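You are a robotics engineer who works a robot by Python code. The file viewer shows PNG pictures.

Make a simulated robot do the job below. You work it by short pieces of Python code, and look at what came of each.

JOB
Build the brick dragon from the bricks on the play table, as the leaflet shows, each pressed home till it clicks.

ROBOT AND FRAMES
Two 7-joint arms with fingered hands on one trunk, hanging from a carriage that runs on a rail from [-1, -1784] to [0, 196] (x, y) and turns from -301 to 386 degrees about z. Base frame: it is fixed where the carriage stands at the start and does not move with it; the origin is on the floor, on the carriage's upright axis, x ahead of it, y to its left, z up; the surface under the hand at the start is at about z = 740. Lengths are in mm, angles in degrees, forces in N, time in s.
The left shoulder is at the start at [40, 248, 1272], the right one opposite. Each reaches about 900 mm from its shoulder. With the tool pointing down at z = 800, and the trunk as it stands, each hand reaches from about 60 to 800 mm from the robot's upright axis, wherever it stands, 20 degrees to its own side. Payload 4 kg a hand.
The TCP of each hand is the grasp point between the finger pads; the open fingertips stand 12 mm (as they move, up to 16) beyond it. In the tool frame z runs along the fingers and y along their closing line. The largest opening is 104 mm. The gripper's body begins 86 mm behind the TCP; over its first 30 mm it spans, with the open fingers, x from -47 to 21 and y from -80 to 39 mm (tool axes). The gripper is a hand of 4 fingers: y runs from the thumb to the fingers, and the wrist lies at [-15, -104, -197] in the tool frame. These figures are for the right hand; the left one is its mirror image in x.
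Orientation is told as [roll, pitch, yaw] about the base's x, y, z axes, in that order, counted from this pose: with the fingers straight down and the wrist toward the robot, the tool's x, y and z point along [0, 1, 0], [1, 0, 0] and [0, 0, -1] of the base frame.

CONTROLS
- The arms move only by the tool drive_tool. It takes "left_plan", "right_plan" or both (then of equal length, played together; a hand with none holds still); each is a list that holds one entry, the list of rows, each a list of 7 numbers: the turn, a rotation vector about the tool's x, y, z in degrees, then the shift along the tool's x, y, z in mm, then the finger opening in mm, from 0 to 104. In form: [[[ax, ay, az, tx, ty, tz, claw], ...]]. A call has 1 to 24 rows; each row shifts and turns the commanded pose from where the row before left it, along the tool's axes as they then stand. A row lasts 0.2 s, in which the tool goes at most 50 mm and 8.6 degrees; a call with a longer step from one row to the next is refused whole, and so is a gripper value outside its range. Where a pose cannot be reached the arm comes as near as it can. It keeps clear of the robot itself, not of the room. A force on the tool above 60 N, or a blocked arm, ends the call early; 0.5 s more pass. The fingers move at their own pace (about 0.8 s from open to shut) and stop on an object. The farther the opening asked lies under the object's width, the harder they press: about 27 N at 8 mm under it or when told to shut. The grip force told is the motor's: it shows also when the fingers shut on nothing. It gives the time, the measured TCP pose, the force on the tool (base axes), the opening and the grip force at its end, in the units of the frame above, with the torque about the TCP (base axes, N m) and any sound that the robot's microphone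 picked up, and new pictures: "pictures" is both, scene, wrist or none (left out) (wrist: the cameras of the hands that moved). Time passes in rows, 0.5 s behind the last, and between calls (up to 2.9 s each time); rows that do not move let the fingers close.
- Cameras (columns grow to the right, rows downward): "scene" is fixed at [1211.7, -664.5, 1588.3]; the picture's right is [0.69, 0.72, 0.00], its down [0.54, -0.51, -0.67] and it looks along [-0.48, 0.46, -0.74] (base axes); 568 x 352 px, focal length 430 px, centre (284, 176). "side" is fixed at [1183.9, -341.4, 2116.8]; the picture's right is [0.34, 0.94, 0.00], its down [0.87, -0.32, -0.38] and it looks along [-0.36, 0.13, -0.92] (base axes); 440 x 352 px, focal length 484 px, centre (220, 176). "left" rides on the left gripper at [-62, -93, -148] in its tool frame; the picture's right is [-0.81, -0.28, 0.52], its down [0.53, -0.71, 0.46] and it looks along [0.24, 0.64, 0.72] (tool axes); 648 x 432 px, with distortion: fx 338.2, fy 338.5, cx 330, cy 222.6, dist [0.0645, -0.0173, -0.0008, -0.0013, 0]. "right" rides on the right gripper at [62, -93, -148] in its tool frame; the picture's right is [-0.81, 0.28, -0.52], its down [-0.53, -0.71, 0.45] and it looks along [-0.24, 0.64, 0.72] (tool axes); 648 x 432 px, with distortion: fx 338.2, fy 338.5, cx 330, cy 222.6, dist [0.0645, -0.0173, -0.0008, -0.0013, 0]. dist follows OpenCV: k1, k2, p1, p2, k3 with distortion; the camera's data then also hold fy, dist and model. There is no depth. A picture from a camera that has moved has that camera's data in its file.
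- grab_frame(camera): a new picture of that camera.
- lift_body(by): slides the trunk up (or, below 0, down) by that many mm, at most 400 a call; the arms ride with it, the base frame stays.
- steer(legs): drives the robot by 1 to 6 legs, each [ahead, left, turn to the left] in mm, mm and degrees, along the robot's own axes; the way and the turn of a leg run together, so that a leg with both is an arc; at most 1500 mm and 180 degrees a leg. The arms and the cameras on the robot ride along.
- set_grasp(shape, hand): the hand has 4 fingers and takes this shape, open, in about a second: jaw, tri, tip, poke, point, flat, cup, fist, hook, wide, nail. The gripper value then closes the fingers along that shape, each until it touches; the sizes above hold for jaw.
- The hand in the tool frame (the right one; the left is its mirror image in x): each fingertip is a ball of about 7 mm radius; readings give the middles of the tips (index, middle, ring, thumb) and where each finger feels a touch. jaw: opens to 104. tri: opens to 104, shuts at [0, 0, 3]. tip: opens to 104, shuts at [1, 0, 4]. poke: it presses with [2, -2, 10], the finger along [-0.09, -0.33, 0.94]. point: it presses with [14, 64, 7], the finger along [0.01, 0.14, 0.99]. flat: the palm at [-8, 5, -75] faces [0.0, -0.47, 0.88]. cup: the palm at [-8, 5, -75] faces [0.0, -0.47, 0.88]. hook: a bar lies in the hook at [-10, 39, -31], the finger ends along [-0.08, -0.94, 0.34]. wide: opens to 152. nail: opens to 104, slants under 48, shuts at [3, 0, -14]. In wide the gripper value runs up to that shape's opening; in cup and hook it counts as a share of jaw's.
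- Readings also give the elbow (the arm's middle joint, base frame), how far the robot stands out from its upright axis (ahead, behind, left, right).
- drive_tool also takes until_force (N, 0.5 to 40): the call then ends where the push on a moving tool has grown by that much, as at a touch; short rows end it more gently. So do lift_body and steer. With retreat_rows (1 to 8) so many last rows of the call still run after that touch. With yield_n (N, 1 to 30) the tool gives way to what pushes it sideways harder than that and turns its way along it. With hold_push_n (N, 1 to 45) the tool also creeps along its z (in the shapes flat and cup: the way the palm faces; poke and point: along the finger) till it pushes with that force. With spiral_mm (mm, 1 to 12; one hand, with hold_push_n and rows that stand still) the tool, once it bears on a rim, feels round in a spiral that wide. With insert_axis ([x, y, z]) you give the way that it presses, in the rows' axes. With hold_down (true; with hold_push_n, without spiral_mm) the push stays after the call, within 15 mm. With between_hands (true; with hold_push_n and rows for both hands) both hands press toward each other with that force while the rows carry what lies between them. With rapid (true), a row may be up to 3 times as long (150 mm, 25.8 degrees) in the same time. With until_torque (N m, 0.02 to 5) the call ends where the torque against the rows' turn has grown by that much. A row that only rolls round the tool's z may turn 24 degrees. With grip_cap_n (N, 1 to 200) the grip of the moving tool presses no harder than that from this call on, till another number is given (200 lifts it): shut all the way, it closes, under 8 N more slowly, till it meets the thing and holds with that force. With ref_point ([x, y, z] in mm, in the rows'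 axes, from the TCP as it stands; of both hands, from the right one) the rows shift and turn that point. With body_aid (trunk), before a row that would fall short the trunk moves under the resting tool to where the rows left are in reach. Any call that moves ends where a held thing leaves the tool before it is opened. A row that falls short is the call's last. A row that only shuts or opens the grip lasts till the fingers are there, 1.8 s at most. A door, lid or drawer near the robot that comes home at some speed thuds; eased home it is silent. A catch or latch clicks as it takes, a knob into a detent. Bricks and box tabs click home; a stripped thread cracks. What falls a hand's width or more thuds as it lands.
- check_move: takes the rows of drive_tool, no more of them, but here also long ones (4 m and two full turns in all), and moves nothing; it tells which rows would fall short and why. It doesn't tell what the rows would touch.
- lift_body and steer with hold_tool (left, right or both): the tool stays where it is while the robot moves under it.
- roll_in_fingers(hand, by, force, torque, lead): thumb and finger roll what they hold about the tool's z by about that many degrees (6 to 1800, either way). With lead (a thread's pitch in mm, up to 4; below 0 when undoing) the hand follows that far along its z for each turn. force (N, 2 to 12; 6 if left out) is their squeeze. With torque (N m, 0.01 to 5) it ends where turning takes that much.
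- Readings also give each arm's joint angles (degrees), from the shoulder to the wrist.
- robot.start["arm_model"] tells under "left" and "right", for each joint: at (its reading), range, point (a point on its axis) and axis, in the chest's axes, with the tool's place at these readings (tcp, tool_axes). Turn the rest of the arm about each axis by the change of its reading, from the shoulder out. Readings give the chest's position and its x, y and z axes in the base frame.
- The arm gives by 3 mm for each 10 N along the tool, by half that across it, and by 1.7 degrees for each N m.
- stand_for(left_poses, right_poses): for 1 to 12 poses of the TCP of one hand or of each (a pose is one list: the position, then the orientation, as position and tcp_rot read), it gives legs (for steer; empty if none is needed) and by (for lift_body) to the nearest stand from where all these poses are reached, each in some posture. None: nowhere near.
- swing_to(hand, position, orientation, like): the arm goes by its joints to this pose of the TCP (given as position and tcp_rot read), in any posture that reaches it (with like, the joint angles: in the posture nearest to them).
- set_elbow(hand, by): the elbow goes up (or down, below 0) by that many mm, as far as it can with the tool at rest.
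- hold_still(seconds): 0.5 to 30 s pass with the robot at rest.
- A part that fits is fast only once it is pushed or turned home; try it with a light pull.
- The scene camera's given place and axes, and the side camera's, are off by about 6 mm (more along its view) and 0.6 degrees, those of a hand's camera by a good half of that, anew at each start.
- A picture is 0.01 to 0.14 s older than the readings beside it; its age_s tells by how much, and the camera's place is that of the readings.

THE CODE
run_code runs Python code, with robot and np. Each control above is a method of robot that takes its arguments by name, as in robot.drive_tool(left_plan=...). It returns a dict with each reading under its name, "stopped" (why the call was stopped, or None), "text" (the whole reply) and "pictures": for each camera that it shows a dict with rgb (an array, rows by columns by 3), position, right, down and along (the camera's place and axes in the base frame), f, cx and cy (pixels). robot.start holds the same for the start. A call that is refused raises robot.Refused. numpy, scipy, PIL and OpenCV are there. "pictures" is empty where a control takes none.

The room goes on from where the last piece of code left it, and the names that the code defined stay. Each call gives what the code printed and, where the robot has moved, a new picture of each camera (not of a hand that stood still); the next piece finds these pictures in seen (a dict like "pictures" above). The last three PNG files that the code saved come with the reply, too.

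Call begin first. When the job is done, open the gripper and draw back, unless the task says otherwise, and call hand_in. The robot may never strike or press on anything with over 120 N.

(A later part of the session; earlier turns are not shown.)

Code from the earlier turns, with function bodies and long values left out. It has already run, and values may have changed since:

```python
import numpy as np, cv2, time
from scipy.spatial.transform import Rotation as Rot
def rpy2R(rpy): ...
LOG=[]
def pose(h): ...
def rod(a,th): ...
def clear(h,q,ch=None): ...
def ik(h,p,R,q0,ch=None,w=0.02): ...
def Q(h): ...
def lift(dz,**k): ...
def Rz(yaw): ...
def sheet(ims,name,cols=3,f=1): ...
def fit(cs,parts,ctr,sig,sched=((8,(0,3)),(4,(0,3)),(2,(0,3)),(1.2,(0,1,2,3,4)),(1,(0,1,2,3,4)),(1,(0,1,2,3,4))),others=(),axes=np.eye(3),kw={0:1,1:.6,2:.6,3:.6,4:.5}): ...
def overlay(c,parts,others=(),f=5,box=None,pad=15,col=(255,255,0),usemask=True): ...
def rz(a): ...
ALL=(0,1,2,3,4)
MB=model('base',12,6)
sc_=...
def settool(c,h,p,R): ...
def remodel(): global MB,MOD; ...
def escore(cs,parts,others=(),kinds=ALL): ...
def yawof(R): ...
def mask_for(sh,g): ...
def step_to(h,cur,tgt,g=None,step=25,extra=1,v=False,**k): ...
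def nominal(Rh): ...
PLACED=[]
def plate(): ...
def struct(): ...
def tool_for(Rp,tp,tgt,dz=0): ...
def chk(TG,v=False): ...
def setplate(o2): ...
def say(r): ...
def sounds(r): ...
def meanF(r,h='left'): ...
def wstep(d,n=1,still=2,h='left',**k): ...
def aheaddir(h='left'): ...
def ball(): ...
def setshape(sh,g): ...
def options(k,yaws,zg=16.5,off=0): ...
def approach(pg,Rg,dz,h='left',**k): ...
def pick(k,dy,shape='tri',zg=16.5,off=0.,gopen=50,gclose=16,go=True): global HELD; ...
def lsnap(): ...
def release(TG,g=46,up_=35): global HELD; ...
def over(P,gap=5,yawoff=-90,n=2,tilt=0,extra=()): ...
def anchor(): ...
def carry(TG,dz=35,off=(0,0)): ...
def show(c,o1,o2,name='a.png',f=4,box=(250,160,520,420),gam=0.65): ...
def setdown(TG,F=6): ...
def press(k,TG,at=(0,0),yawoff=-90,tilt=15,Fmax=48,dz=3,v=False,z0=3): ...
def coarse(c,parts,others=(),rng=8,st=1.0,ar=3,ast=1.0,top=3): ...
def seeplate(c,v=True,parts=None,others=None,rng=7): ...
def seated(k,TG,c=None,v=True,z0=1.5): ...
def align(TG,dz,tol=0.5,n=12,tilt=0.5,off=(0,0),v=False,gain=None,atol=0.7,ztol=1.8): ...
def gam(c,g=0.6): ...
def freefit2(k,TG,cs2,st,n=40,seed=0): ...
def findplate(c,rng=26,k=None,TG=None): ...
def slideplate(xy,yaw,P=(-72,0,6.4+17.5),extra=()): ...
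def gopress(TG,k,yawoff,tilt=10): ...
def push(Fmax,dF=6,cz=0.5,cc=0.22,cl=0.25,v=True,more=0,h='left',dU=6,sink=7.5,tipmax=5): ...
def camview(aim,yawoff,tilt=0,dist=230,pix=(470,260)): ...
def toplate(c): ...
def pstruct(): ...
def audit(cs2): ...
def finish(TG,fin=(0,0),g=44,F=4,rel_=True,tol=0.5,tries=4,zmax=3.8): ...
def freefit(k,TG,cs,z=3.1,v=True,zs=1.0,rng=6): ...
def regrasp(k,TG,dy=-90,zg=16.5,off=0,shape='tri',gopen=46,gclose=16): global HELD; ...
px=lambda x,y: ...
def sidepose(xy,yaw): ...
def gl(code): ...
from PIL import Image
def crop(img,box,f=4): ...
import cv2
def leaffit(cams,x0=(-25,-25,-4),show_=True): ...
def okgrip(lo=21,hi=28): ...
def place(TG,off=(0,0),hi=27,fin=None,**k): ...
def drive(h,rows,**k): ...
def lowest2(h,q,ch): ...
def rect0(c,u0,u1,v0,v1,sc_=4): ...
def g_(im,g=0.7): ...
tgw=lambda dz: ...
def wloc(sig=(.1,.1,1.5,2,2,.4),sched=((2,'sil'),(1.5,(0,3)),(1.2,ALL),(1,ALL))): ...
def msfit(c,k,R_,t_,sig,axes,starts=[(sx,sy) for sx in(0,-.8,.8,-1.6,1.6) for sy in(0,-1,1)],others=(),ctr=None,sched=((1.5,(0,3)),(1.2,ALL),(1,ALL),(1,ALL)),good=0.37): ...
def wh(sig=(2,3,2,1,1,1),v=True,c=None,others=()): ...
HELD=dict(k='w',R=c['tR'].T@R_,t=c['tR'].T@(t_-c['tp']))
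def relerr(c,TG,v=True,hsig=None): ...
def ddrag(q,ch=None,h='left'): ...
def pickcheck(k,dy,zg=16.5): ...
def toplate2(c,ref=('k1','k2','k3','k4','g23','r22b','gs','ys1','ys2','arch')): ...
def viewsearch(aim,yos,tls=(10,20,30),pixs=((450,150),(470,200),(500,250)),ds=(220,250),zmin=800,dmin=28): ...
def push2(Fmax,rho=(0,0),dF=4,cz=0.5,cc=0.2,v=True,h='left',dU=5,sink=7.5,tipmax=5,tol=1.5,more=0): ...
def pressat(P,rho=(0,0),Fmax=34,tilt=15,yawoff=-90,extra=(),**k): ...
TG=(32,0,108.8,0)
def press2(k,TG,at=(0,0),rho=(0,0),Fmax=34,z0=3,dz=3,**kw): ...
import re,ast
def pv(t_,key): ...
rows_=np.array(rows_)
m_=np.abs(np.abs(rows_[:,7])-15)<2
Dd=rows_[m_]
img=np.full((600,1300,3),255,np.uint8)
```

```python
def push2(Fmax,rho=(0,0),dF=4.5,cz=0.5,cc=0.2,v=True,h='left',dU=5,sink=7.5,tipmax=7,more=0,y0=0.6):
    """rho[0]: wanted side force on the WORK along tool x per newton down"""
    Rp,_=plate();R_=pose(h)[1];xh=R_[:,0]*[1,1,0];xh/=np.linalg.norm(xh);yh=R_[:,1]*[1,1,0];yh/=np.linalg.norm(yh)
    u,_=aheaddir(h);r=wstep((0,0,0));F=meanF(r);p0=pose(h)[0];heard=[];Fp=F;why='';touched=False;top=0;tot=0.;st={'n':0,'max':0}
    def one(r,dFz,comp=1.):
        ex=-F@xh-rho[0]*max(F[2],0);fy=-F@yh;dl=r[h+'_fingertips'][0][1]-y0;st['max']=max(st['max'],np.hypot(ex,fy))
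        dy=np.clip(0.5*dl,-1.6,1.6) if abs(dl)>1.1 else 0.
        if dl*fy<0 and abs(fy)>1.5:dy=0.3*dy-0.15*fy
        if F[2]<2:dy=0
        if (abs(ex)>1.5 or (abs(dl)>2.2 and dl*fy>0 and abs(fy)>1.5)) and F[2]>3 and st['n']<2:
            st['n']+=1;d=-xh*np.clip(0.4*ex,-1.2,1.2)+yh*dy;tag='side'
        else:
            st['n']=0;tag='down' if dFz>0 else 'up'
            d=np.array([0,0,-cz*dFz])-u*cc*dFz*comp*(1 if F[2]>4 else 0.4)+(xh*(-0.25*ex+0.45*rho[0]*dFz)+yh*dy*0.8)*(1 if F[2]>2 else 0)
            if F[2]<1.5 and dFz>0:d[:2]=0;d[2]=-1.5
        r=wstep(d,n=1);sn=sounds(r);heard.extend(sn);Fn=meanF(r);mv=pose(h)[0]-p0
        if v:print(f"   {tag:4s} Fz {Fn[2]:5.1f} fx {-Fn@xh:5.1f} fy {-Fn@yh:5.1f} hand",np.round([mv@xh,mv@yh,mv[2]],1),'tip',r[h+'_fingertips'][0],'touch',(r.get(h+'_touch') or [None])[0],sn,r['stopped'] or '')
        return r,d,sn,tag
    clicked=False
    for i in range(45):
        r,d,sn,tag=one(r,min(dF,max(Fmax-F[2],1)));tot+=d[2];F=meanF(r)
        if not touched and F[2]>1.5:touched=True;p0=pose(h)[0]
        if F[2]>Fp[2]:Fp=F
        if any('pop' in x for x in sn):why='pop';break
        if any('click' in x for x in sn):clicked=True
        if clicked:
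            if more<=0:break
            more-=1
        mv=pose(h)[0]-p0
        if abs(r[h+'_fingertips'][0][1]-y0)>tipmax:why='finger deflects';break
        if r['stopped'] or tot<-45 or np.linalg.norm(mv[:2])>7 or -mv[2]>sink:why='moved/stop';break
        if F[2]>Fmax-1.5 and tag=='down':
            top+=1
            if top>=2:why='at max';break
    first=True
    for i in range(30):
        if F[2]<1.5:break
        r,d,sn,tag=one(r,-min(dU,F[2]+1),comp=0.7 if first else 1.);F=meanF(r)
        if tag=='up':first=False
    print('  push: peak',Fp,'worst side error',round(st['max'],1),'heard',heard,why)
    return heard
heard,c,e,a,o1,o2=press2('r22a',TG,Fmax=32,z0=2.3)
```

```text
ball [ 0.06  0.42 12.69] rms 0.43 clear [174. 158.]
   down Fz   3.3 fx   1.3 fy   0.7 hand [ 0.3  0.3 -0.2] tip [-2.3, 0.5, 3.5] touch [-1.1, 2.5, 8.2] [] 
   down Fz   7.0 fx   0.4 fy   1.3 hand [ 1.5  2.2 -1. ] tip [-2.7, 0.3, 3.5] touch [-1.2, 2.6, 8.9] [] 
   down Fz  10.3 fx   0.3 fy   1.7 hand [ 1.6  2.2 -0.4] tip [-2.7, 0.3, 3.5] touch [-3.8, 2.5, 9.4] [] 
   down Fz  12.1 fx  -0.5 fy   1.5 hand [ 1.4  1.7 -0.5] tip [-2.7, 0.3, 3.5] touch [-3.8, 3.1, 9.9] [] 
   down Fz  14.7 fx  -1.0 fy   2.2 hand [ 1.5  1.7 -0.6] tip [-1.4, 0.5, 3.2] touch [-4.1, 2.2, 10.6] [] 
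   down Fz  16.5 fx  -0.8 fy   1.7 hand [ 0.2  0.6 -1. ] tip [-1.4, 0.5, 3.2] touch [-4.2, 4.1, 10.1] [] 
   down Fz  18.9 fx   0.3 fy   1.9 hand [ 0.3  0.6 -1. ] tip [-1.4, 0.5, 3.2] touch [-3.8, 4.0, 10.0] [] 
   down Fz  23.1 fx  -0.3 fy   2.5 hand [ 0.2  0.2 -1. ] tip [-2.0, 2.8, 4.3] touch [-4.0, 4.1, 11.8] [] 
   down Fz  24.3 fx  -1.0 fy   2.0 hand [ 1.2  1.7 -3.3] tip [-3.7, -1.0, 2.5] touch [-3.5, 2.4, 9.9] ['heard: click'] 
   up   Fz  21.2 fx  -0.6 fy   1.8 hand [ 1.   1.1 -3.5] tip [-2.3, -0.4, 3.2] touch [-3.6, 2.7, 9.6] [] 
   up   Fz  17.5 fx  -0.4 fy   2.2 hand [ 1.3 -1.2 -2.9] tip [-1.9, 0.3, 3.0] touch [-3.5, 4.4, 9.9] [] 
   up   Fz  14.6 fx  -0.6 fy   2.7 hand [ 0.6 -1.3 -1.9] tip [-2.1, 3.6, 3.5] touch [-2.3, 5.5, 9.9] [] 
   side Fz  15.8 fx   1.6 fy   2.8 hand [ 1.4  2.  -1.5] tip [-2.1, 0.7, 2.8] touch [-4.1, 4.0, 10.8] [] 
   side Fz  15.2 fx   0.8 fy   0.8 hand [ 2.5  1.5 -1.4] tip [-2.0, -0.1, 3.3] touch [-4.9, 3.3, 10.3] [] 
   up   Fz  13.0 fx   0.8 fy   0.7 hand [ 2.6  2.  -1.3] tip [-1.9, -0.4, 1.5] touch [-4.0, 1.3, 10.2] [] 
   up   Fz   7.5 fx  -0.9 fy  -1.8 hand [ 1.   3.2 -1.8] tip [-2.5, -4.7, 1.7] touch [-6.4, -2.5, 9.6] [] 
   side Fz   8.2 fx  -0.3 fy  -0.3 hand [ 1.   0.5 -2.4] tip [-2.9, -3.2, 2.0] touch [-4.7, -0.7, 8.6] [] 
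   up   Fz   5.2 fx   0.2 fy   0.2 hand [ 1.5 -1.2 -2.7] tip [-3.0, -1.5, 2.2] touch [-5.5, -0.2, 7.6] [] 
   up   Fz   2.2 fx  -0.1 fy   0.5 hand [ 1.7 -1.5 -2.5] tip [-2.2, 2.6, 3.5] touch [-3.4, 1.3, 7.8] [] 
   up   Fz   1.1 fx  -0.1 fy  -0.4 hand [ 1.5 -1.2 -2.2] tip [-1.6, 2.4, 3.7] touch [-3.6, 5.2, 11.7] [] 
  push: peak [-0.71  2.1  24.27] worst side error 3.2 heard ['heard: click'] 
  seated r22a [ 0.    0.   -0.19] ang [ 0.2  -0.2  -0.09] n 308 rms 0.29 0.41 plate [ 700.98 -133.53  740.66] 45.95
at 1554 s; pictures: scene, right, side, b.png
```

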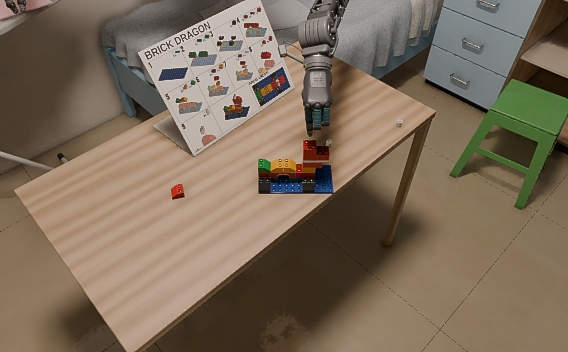

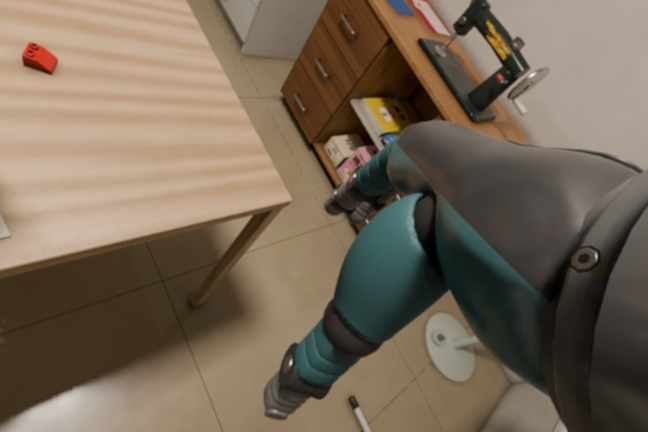

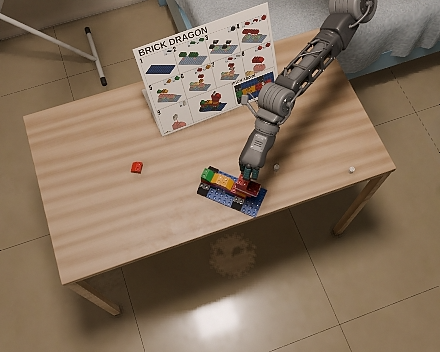

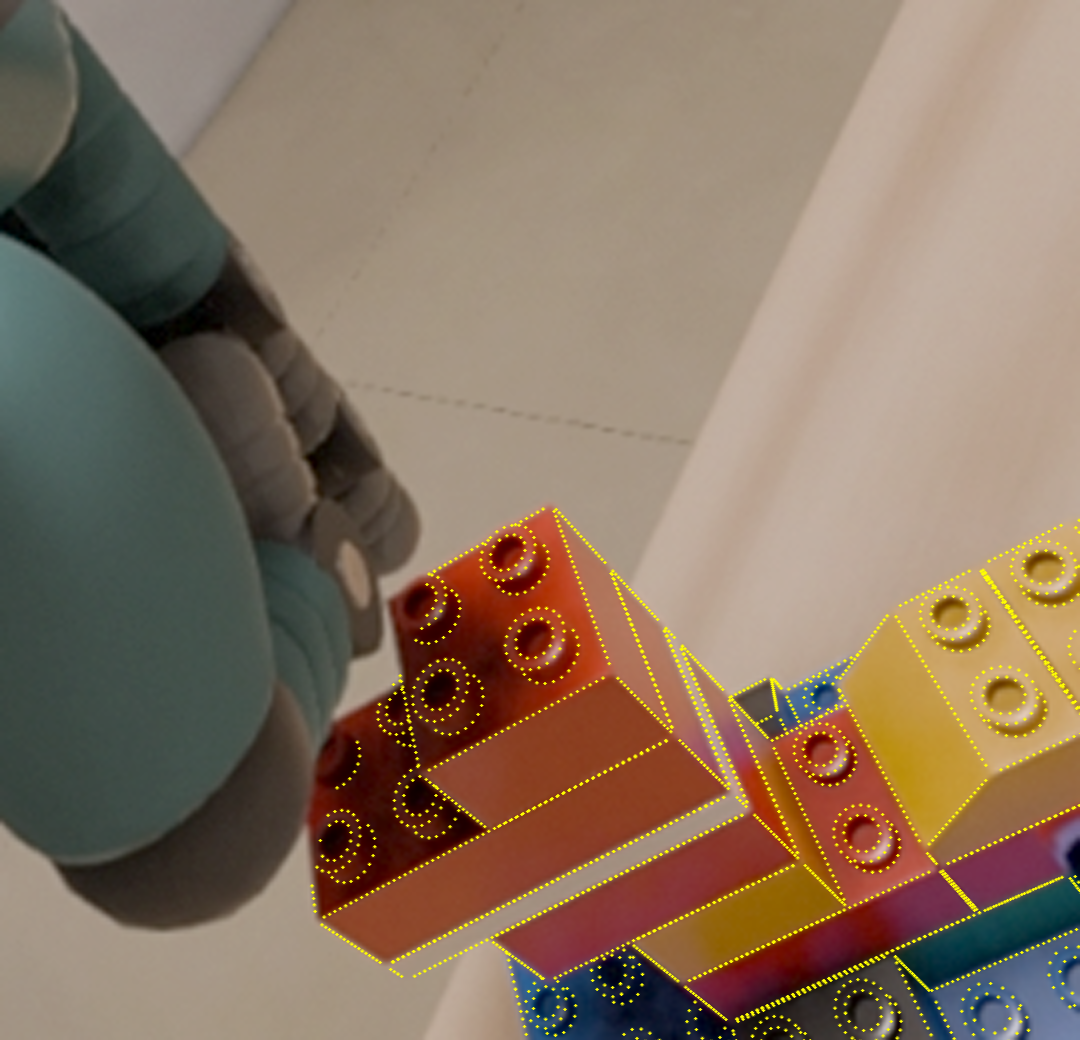

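```python
ZFREE=925
assert pickcheck('rs',-90,13)>30
pick('rs',-90,zg=13,off=-0.3,gopen=46);okgrip(19,28);print(HELD['Rn'])
```

```text
rs -90 dragon clearance 160 cost 13.8 [  13.   48.  -39.   66.   78.  -89. -147.] -308 -62 1369
rail [-1.6, -297.3, -61.7] None
[1564.9] left p=[526.6, -385.0, 799.1] rot=[-0.1, -0.1, 152.1] F=[0.7, 0.1, -0.6] M=[0.03, -0.02, -0.02] w=0.1 gf=0.1 stop=None
  q [  14.5   53.9  -40.7   74.7   83.1  -91.2 -141.8] want [  14.   53.  -40.   75.   82.  -91. -142.] chest [0.7, -300.6, 1368.0] -61.8 [90. 75.]
rs [ 525.47 -383.5   740.94] -118.29 x [-0.    0.01 -0.07 -1.43  1.45  0.2 ] n 266 rms 0.31 in tool [ 0.57  0.13 58.33]
   to go [0.22 0.19 7.67] rms 0.26
rs [ 525.3  -383.86  741.01] -118.39 x [-0.   -0.   -0.   -0.15  0.27  0.27] n 207 rms 0.28 in tool [ 0.64  0.31 13.22]
  [1572.0] z=754.1 F=[-0.5, 1.1, 0.1] M=[0.02, 0.02, 0.03] w=24.7 gf=26.9 touch=[[-8.5, 17.3, 4.4], [8.6, 17.2, 2.9], None, [0.5, -15.4, 3.1]] []
 inhand [ 0.93  1.44 13.13] dev [-0.11  0.24 -0.9 ] chg [ 0.13  0.3  -0.78  0.24  1.17 -0.09] n 177 rms 0.31
  [1573.1] z=788.8 F=[-0.6, 0.1, 0.0] M=[0.01, 0.0, -0.02] w=24.2 gf=26.9 touch=[[-8.3, 16.7, 4.9], [8.8, 16.6, 2.8], None, [0.0, -14.3, 2.5]] []
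 inhand [ 1.28  1.41 13.05] dev [ 0.42  0.71 -0.28] chg [ 0.53  0.46  0.61  0.29  0.05 -0.08] n 202 rms 0.3
[[ 1. -0.  0.]
 [-0. -1. -0.]
 [ 0.  0. -1.]]
at 1573 s; pictures: scene, right, left, side, a.png
```

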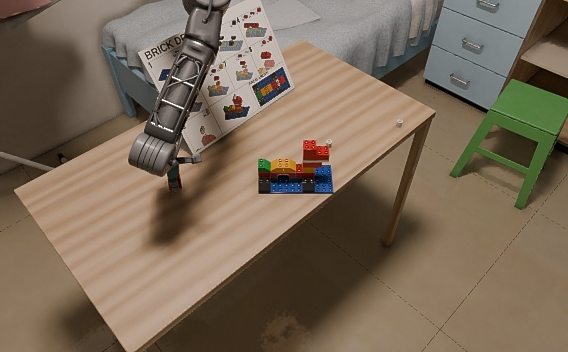

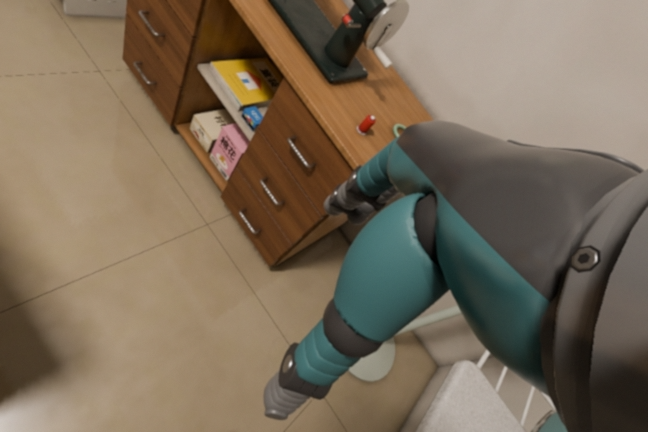

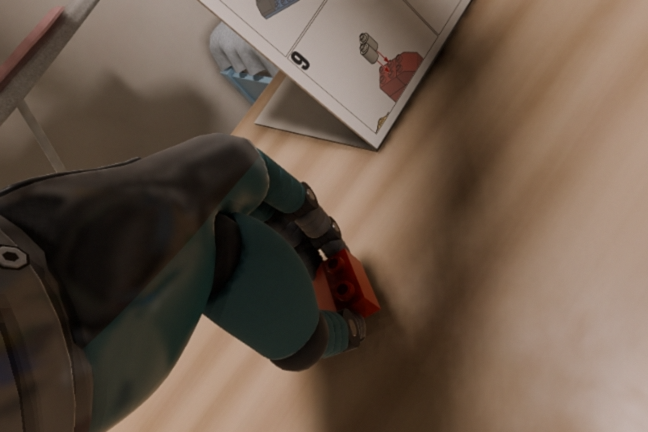

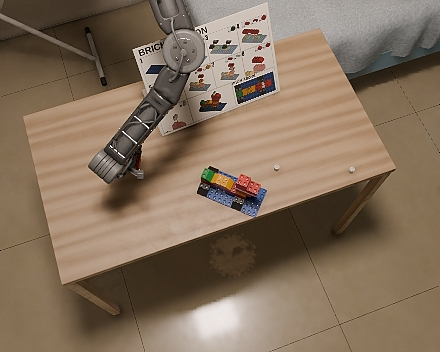

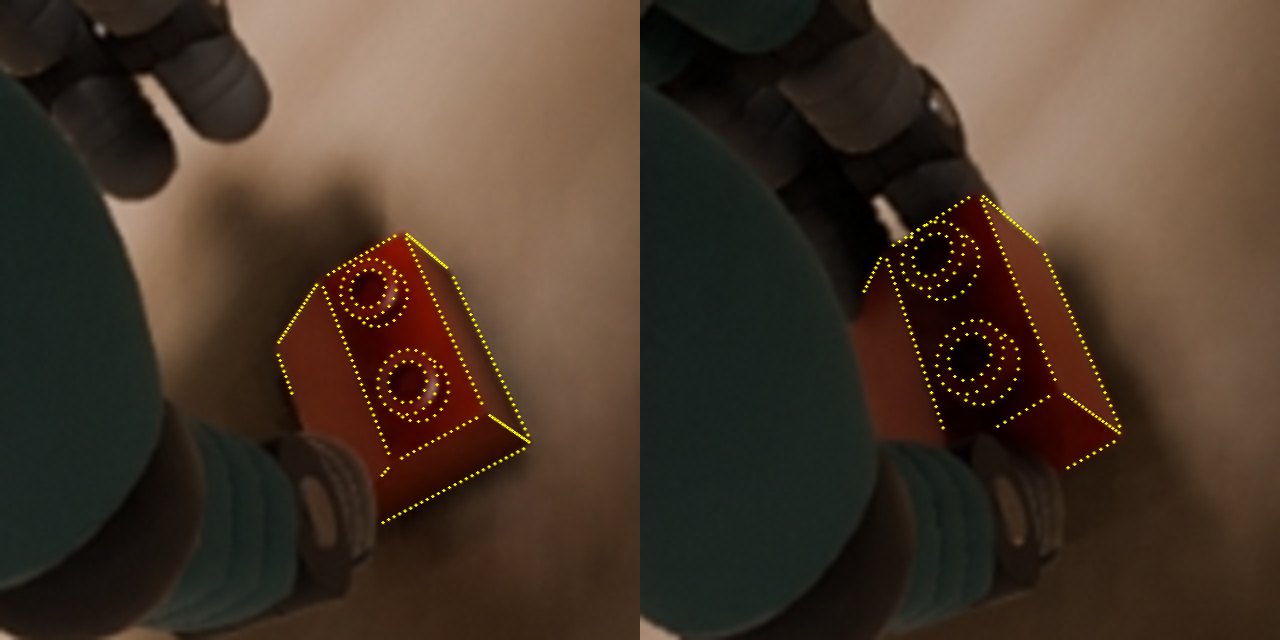

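```python
HELD['sig']=(.5,.5,2,1.2,1,.15)
TG=(64,0,108.8,0);nl=len(LOG)
place(TG,off=(2.5,0),F=3)
print([l_ for t_ in LOG[nl:] for l_ in t_.split('\n') if 'heard' in l_])
```

```text
rail [-1.0, 183.6, -52.7] None
[1585.8] left p=[746.2, -85.6, 903.5] rot=[-0.6, -0.5, -44.4] F=[0.3, -0.8, -0.8] M=[-0.01, -0.01, 0.01] w=23.4 gf=25.5 stop=None
  q [ 30.8  34.4 -14.6  73.   30.8 -61.6  11.4] want [ 31.  35. -15.  73.  31. -61.  12.] chest [0.6, 181.7, 1289.7] -52.6 [166. 179.]
 plate [ 700.36 -133.67  740.39] 46.13 n 4348 rms 0.44
 inhand [ 0.35  0.52 13.06] dev [ 0.23  0.82 -1.05] chg [-0.19  0.11 -0.76 -0.97 -0.91  0.01] n 244 rms 0.33
  err [ 2.78  1.04 41.6 ] ang [-0.67 -0.44  0.47] rms 0.33 0.45
  err [ 1.58  0.58 24.29] ang [-0.41 -0.4  -1.15] rms 0.33 0.45
  err [ 2.77  0.38 27.22] ang [-0.47 -0.36 -0.62] rms 0.34 0.45
  err [3.11 1.14 8.15] ang [-0.43 -0.24 -0.41] rms 0.43 0.45
  err [ 0.78 -0.25  9.07] ang [-0.35 -0.55 -0.34] rms 0.33 0.45
  err [ 0.9  -0.26  5.58] ang [-0.39 -0.5  -0.38] rms 0.33 0.45
  err [ 0.8  -0.32  5.63] ang [-0.4  -0.53 -0.41] rms 0.32 0.45
  err [ 0.21 -0.12  5.68] ang [-0.7  -0.57 -0.33] rms 0.35 0.45
  down: True []
  now [ 0.53 -0.29  2.47] ang [-0.74 -0.7  -0.27] inhand [ 1.24  0.22 13.05] plate [ 699.54 -134.55  740.99] 46.68 F [-0.2, 0.4, 0.1] rms 0.37 0.44
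  open 45.0 []
  seated rs [0.02 0.   3.15] ang [-1.38  0.23  0.09] n 240 rms 0.39 0.46 plate [ 699.44 -136.07  741.16] 46.7
[]
at 1596 s; pictures: scene, right, left, side, b.png
```

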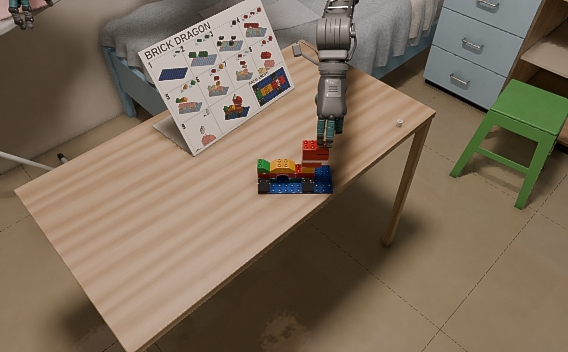

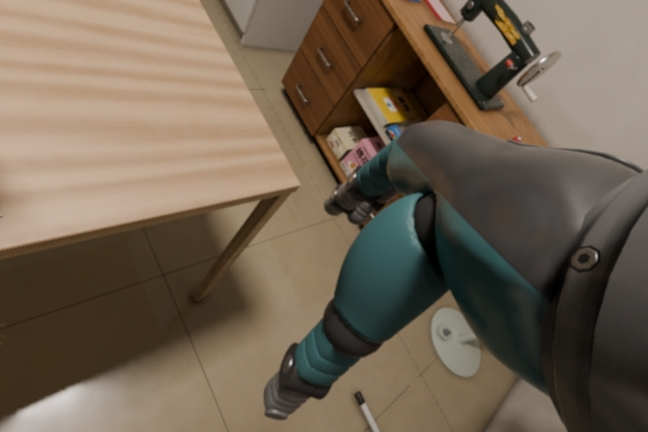

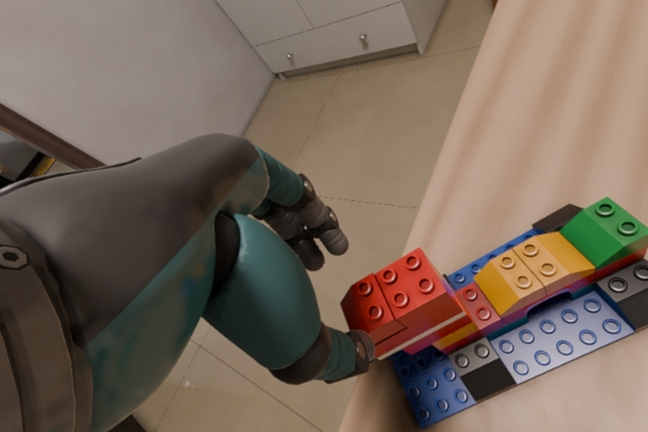

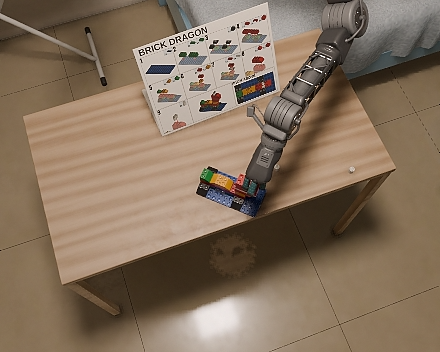

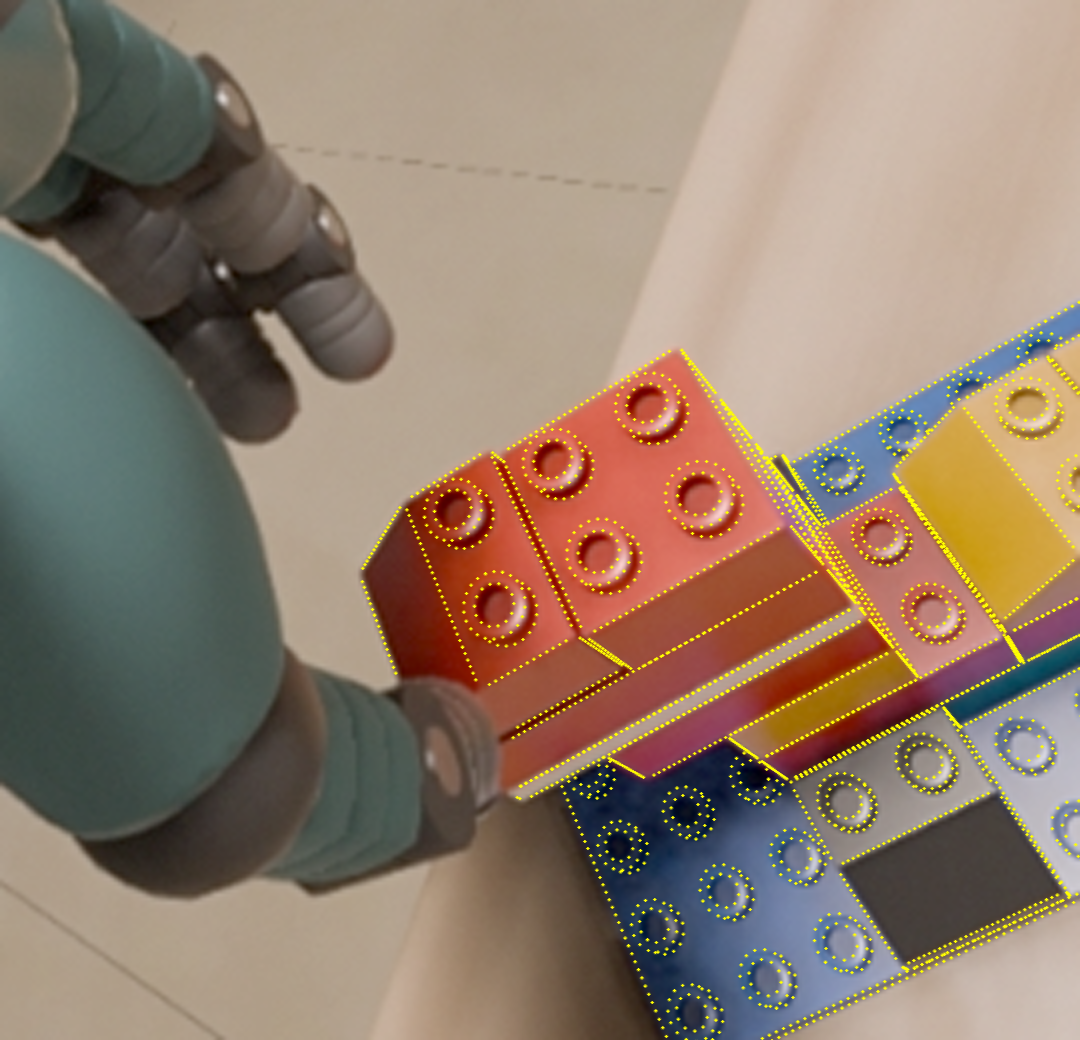

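```python
heard,c,e,a,o1,o2=press2('rs',TG,at=(-6,0),rho=(-0.12,0),Fmax=34)
```

```text
ball [ 0.29  0.19 11.86] rms 0.45 clear [166. 157.]
   down Fz   0.6 fx  -0.2 fy  -0.1 hand [ 0.1  0.1 -0.7] tip [-2.4, 0.4, 2.9] touch [-2.2, -1.7, 9.2] [] 
   down Fz   1.6 fx  -0.3 fy  -0.5 hand [ 1.1  0.2 -0.3] tip [-2.4, 0.4, 2.9] touch [-1.4, -1.6, 8.0] [] 
   down Fz   4.4 fx  -0.2 fy  -0.8 hand [-0.9  1.3 -0.6] tip [-3.4, -0.2, 2.5] touch [-2.9, -3.5, 7.4] [] 
   down Fz   7.2 fx  -0.3 fy   0.5 hand [-1.1  1.  -1.1] tip [-2.4, 1.3, 1.9] touch [-3.6, -1.4, 7.6] [] 
   down Fz  10.1 fx  -0.6 fy   1.0 hand [-1.5  2.7 -2.7] tip [-2.2, 0.1, 2.8] touch [-3.3, -0.6, 7.0] [] 
   down Fz  10.9 fx  -1.3 fy   0.5 hand [-0.5  1.3 -1.9] tip [-2.3, 0.8, 3.3] touch [-3.0, -1.3, 6.9] [] 
   down Fz  11.7 fx  -2.1 fy   0.7 hand [-0.6 -0.  -2.9] tip [-2.6, 1.6, 3.3] touch [-3.0, 1.0, 6.9] [] 
   down Fz  13.4 fx  -3.1 fy  -1.2 hand [-1.7  1.2 -4.1] tip [-2.4, -1.6, 2.0] touch [-3.0, -3.1, 5.3] [] 
   side Fz  13.3 fx  -2.9 fy  -2.9 hand [-0.5 -0.2 -4.1] tip [-4.4, -6.8, 0.0] touch [-5.4, -8.0, 4.7] ['heard: pop, pop'] 
   side Fz  12.2 fx  -1.7 fy  -2.4 hand [-0.4 -1.3 -3.6] tip [-3.8, -6.8, -1.1] touch [-4.9, -7.2, 4.9] [] 
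   up   Fz   9.7 fx  -1.7 fy   0.3 hand [-0.4 -3.3 -4.9] tip [-4.0, -11.1, -1.8] touch [-6.5, -10.0, 2.6] [] 
   up   Fz   6.8 fx  -0.4 fy   0.5 hand [-0.3 -4.8 -4.4] tip [-4.0, -8.3, -0.4] touch [-5.1, -8.5, 2.7] [] 
   up   Fz   5.2 fx  -0.7 fy   0.8 hand [-0.1 -7.2 -3.3] tip [-3.6, -7.3, -0.1] touch [-4.6, -6.6, 4.9] [] 
   up   Fz   2.5 fx  -0.9 fy   1.5 hand [-0.5 -7.4 -3.2] tip [-3.2, -4.9, -0.1] touch [-3.9, -5.3, 5.5] [] 
   up   Fz   1.5 fx  -0.5 fy   0.3 hand [ 0.9 -7.3 -3.2] tip [-3.3, -6.0, 0.6] touch [-4.0, -8.0, 6.2] [] 
  push: peak [ 3.03  1.44 13.42] worst side error 3.2 heard ['heard: pop, pop'] pop
  seated rs [0.01 0.   5.06] ang [-0.58  0.06 -0.04] n 110 rms 0.61 0.47 plate [ 702.75 -136.62  740.45] 45.47
at 1616 s; pictures: scene, right, left, side, b.png
```

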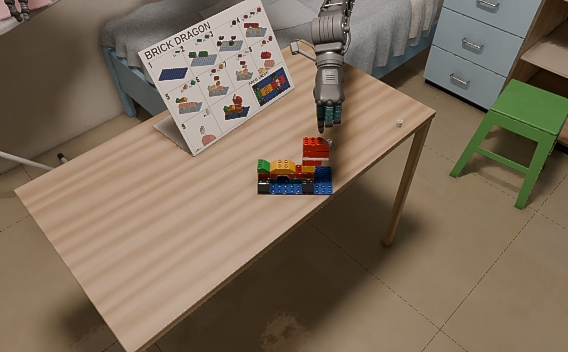

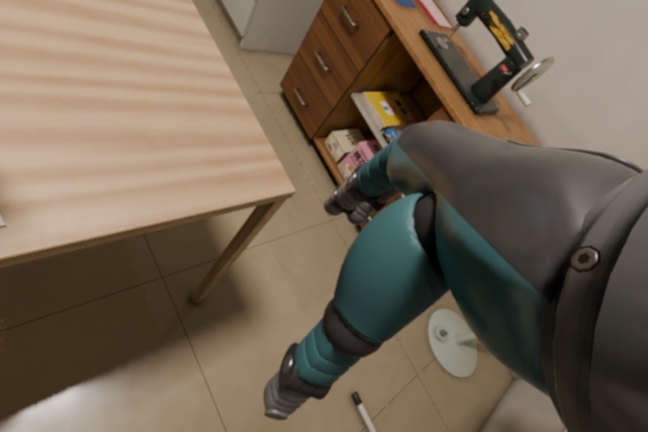

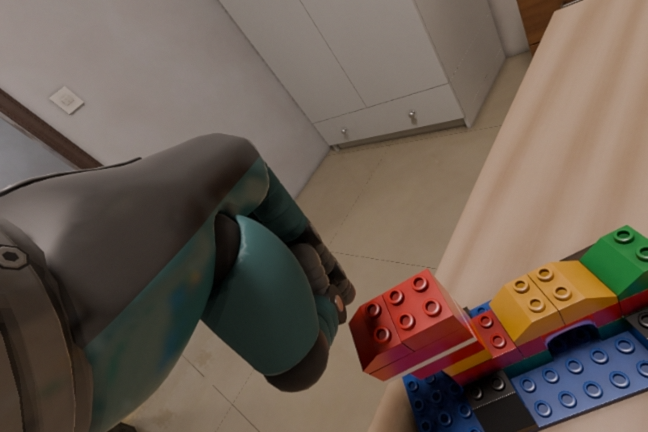

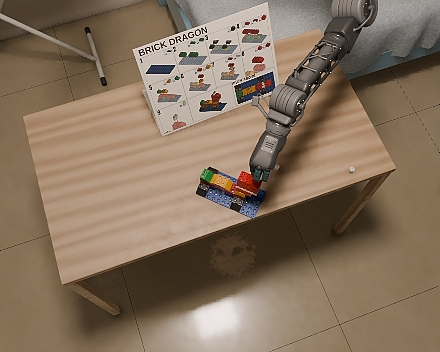

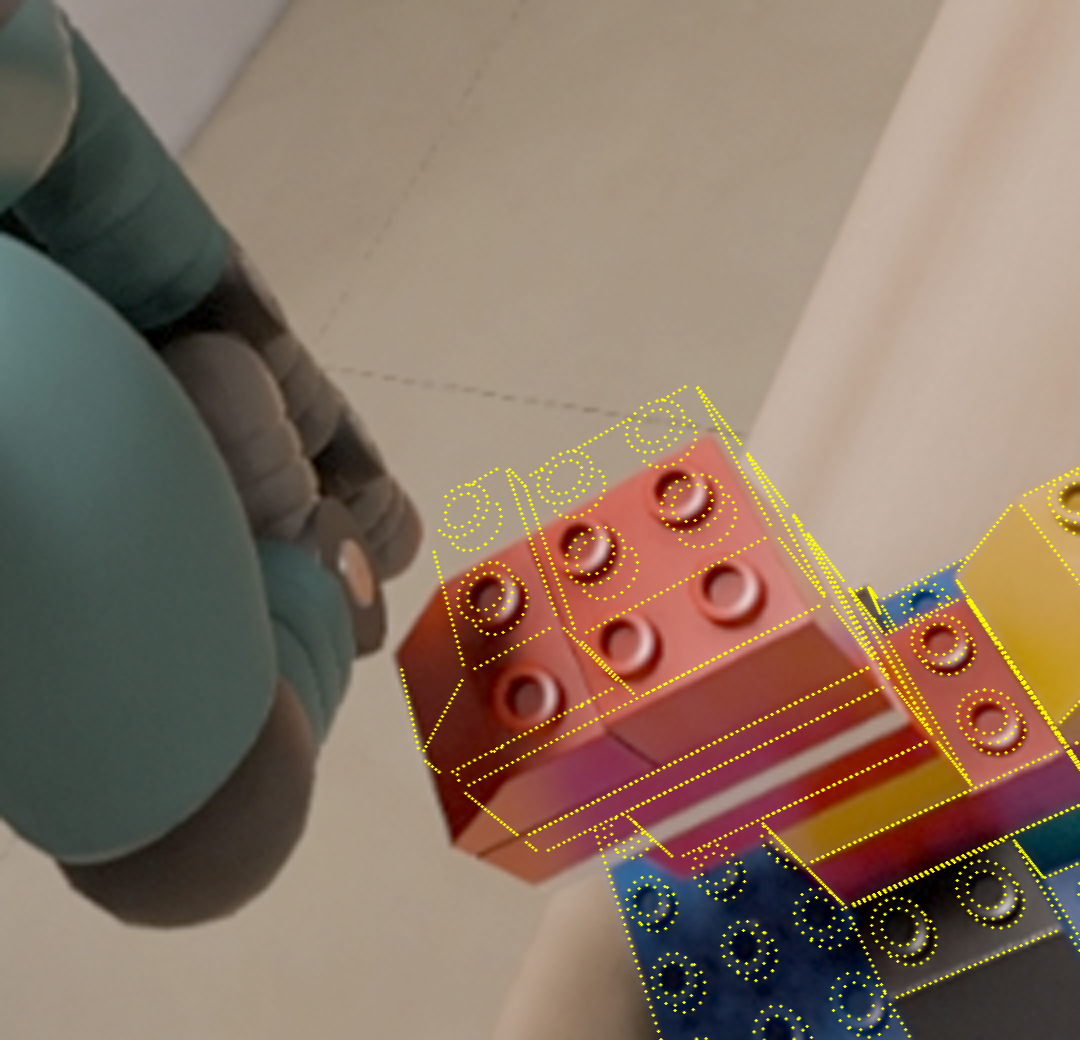

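```python
REF=('k1','k2','k3','k4','g23','g24','r22b','gs','ys1','ys2','arch')
PD={p_[0]:(p_[1],p_[2]) for p_ in PLACED};PD['rs']=(np.eye(3),np.array([64,0,108.8]))
def refview(c,oth_pl=None):
    Rp,tp=plate();pp=[(MB,Rp,tp)]+[(MOD[k_],Rp@PD[k_][0],tp+Rp@PD[k_][1]) for k_ in REF]
    oth=[(m_,Rp@R_,tp+Rp@t_) for m_,R_,t_ in (oth_pl or [(MOD[k_],*PD[k_]) for k_ in PD if k_ not in REF])]
    o2=seeplate(c,v=False,parts=pp,others=oth);_,R_,t_=o2['parts'][0]
    if o2['rms']<0.47:setplate(o2)
    c2=dict(c);settool(c2,'left',R_.T@(c['tp']-t_),R_.T@c['tR']);print('  view rms',round(o2['rms'],2),'plate',t_,round(yawof(R_),1));return c2
def refparts():return [(MB,np.eye(3),np.zeros(3))]+[(MOD[k_],*PD[k_]) for k_ in REF]
def leanparts(keys,ax_deg,piv,dz={}):
    dR=Rot.from_rotvec(ax_deg,degrees=True).as_matrix();piv=np.array(piv,float)
    return [(MOD[k_],dR@PD[k_][0],piv+dR@(PD[k_][1]+[0,0,dz.get(k_,0)]-piv)) for k_ in keys]
def leanfit(cs2,keys,others,n=30,seed=0,rx=(-14,2),ry=(-4,4),pz=(25,64)):
    rs_=np.random.RandomState(seed);cand=[]
    for i in range(1500):
        a_=[rs_.uniform(*rx),rs_.uniform(*ry),0];pv_=[48 if a_[1]>0 else 16,16 if a_[0]<0 else -16,rs_.uniform(*pz)];cand.append((a_,pv_))
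        if i>=250:break
    sc_=[escore(cs2,leanparts(keys,a_,pv_),others) for a_,pv_ in cand];best=None
    for i in np.argsort(sc_)[::-1][:6]:
        pp=leanparts(keys,*cand[i]);o=fit(cs2,pp,pp[0][2],(3,3,1.5,2,2,1.5),sched=((2.5,(0,3)),(1.5,(0,3)),(1.2,ALL),(1,ALL),(1,ALL)),others=others)
        if best is None or o['rms']<best['rms']:best=o
    return best
def tell(k_,part):
    _,R_,t_=part;print(f'  {k_:5s} shift',t_-PD[k_][1],'lean',Rot.from_matrix(R_@PD[k_][0].T).as_rotvec(degrees=True))
cL=refview(c)
HK=('r23a','w','r24','r22a')
oH=leanfit([cL],HK,refparts());print(oH['rms'],oH['n'])
for k_,p_ in zip(HK,oH['parts']):tell(k_,p_)
cg=dict(cL);cg['rgb']=g_(cL['rgb'],0.65)
Image.fromarray(np.hstack([np.array(overlay(cg,oH['parts']+refparts()+[(MOD[k_],*PD[k_]) for k_ in('r23b','y22')],f=5,box=(340,255,520,425))),crop(cg['rgb'],(340,255,520,425),5)])).save('a.png')
```

```text
view rms 0.41 plate [ 702.74 -136.61  740.49] 45.4
0.40200043062994084 977
  r23a  shift [0.17 3.36 1.86] lean [-9.33  0.86  0.19]
  w     shift [0.45 6.49 1.48] lean [-9.33  0.86  0.19]
  r24   shift [0.54 7.53 1.39] lean [-9.33  0.86  0.19]
  r22a  shift [ 0.83 10.61  1.38] lean [-9.33  0.86  0.19]
at 1616 s; pictures: a.png
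```

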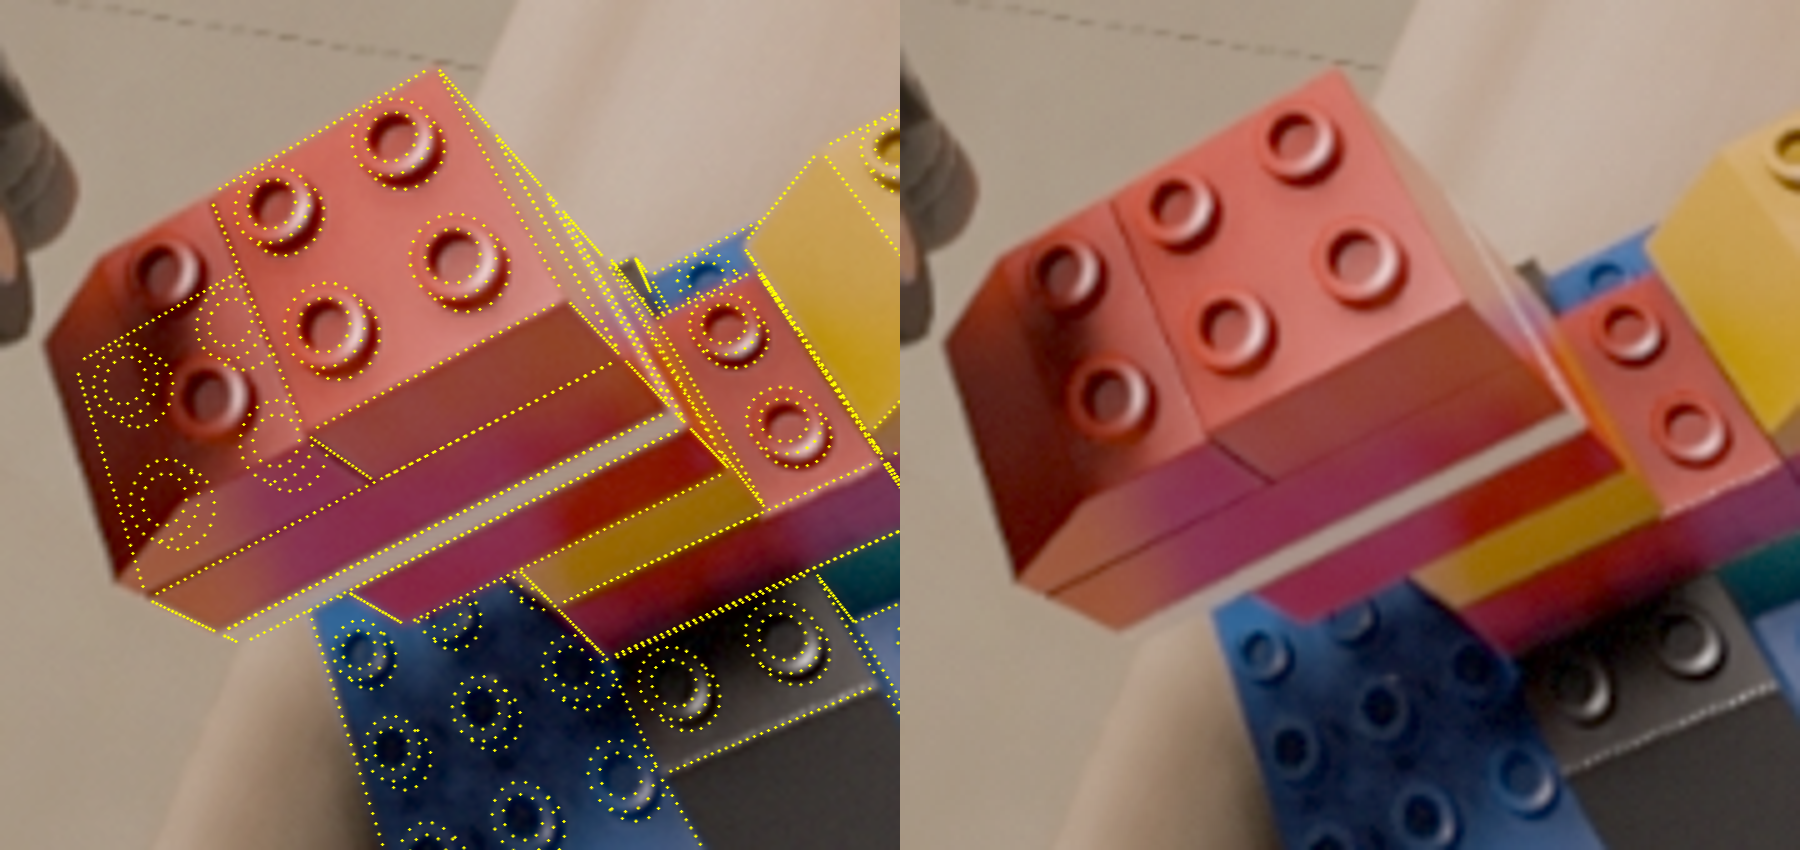

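```python
lift(20);setshape('tri',52)
HK5=('r23a','w','r24','r22a','rs')
def headparts(Rh,th,keys=HK5+('y22',)):   # head transform in the plate frame: X -> Rh X + th
    return [(MOD[k_],Rh@PD[k_][0],Rh@PD[k_][1]+th) for k_ in keys]
_,R_,t_=oH['parts'][0];HR=R_@PD['r23a'][0].T;HT=t_-HR@PD['r23a'][1]
def seehead(c=None,v=True,sig=(1.5,1.5,.7,1,1,.7)):
    global HR,HT
    c=c or lsnap();c2=refview(c,headparts(HR,HT)+[(MOD['r23b'],*PD['r23b'])]);best=None
    for da in(0,1.5,-1.5,3,-3):
        dR=rod([1,0,0],np.radians(da));pv_=np.array([32,15.8,44.8]);Rh,th=dR@HR,dR@(HT-pv_)+pv_
        pp=headparts(Rh,th,HK5);o=fit([c2],pp,Rh@[32,15.8,44.8]+th,sig,sched=((2.5,(0,3)),(1.5,(0,3)),(1.2,ALL),(1,ALL),(1,ALL)),others=refparts())
        if best is None or o['rms']<best['rms']:best=o
        if best['rms']<0.38:break
    _,R_,t_=best['parts'][0];HR=R_@PD['r23a'][0].T;HT=t_-HR@PD['r23a'][1]
    G=np.array([33,0,107.]);tl=c2['tR'].T@(HR@G+HT-c2['tp'])
    if v:print('  head lean',Rot.from_matrix(HR).as_rotvec(degrees=True),'top shift',HR@[32,0,128]+HT-[32,0,128],'grip point in tool',tl,'rms',round(best['rms'],2),'n',best['n'])
    return c,c2,best,tl
def showhead(c2,best,name='a.png',box=(270,170,540,430)):
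    cg=dict(c2);cg['rgb']=g_(c2['rgb'],0.65);sheet([overlay(cg,best['parts']+refparts(),f=4,box=box)],name,1)
Rp,tp=plate();G=np.array([33,0,107.])
Rt=Rp@HR@Rp.T@Rz(yawof(Rp)-90);pg=tp+Rp@(HR@G+HT)
q_,er=ik('left',pg-Rt[:,2]*55,Rt,Q('left'));print(er,q_,clear('left',q_),ddrag(q_),pose('left')[0],pg-Rt[:,2]*55)
assert er<1 and clear('left',q_)[0]>60
r=step_to('left',pose('left'),(pg-Rt[:,2]*55,Rt),until_force=2.5,step=12);assert not r['stopped']
c,c2,best,tl=seehead();showhead(c2,best)
```

```text
0.0012719533784310841 [ 20.45  30.86 -13.85  77.47  21.29 -47.52  18.08] (np.float64(173.6422845640111), np.float64(176.36986817319712)) 23.08541983224211 [735.4 -84.4 928.3] [713.33 -98.46 903.39]
  view rms 0.4 plate [ 703.02 -136.68  741.17] 45.4
  head lean [-9.4   0.54  0.36] top shift [ 1.   13.74  0.98] grip point in tool [-1.82  0.94 55.54] rms 0.31 n 758
at 1621 s; pictures: scene, right, left, side, a.png
```

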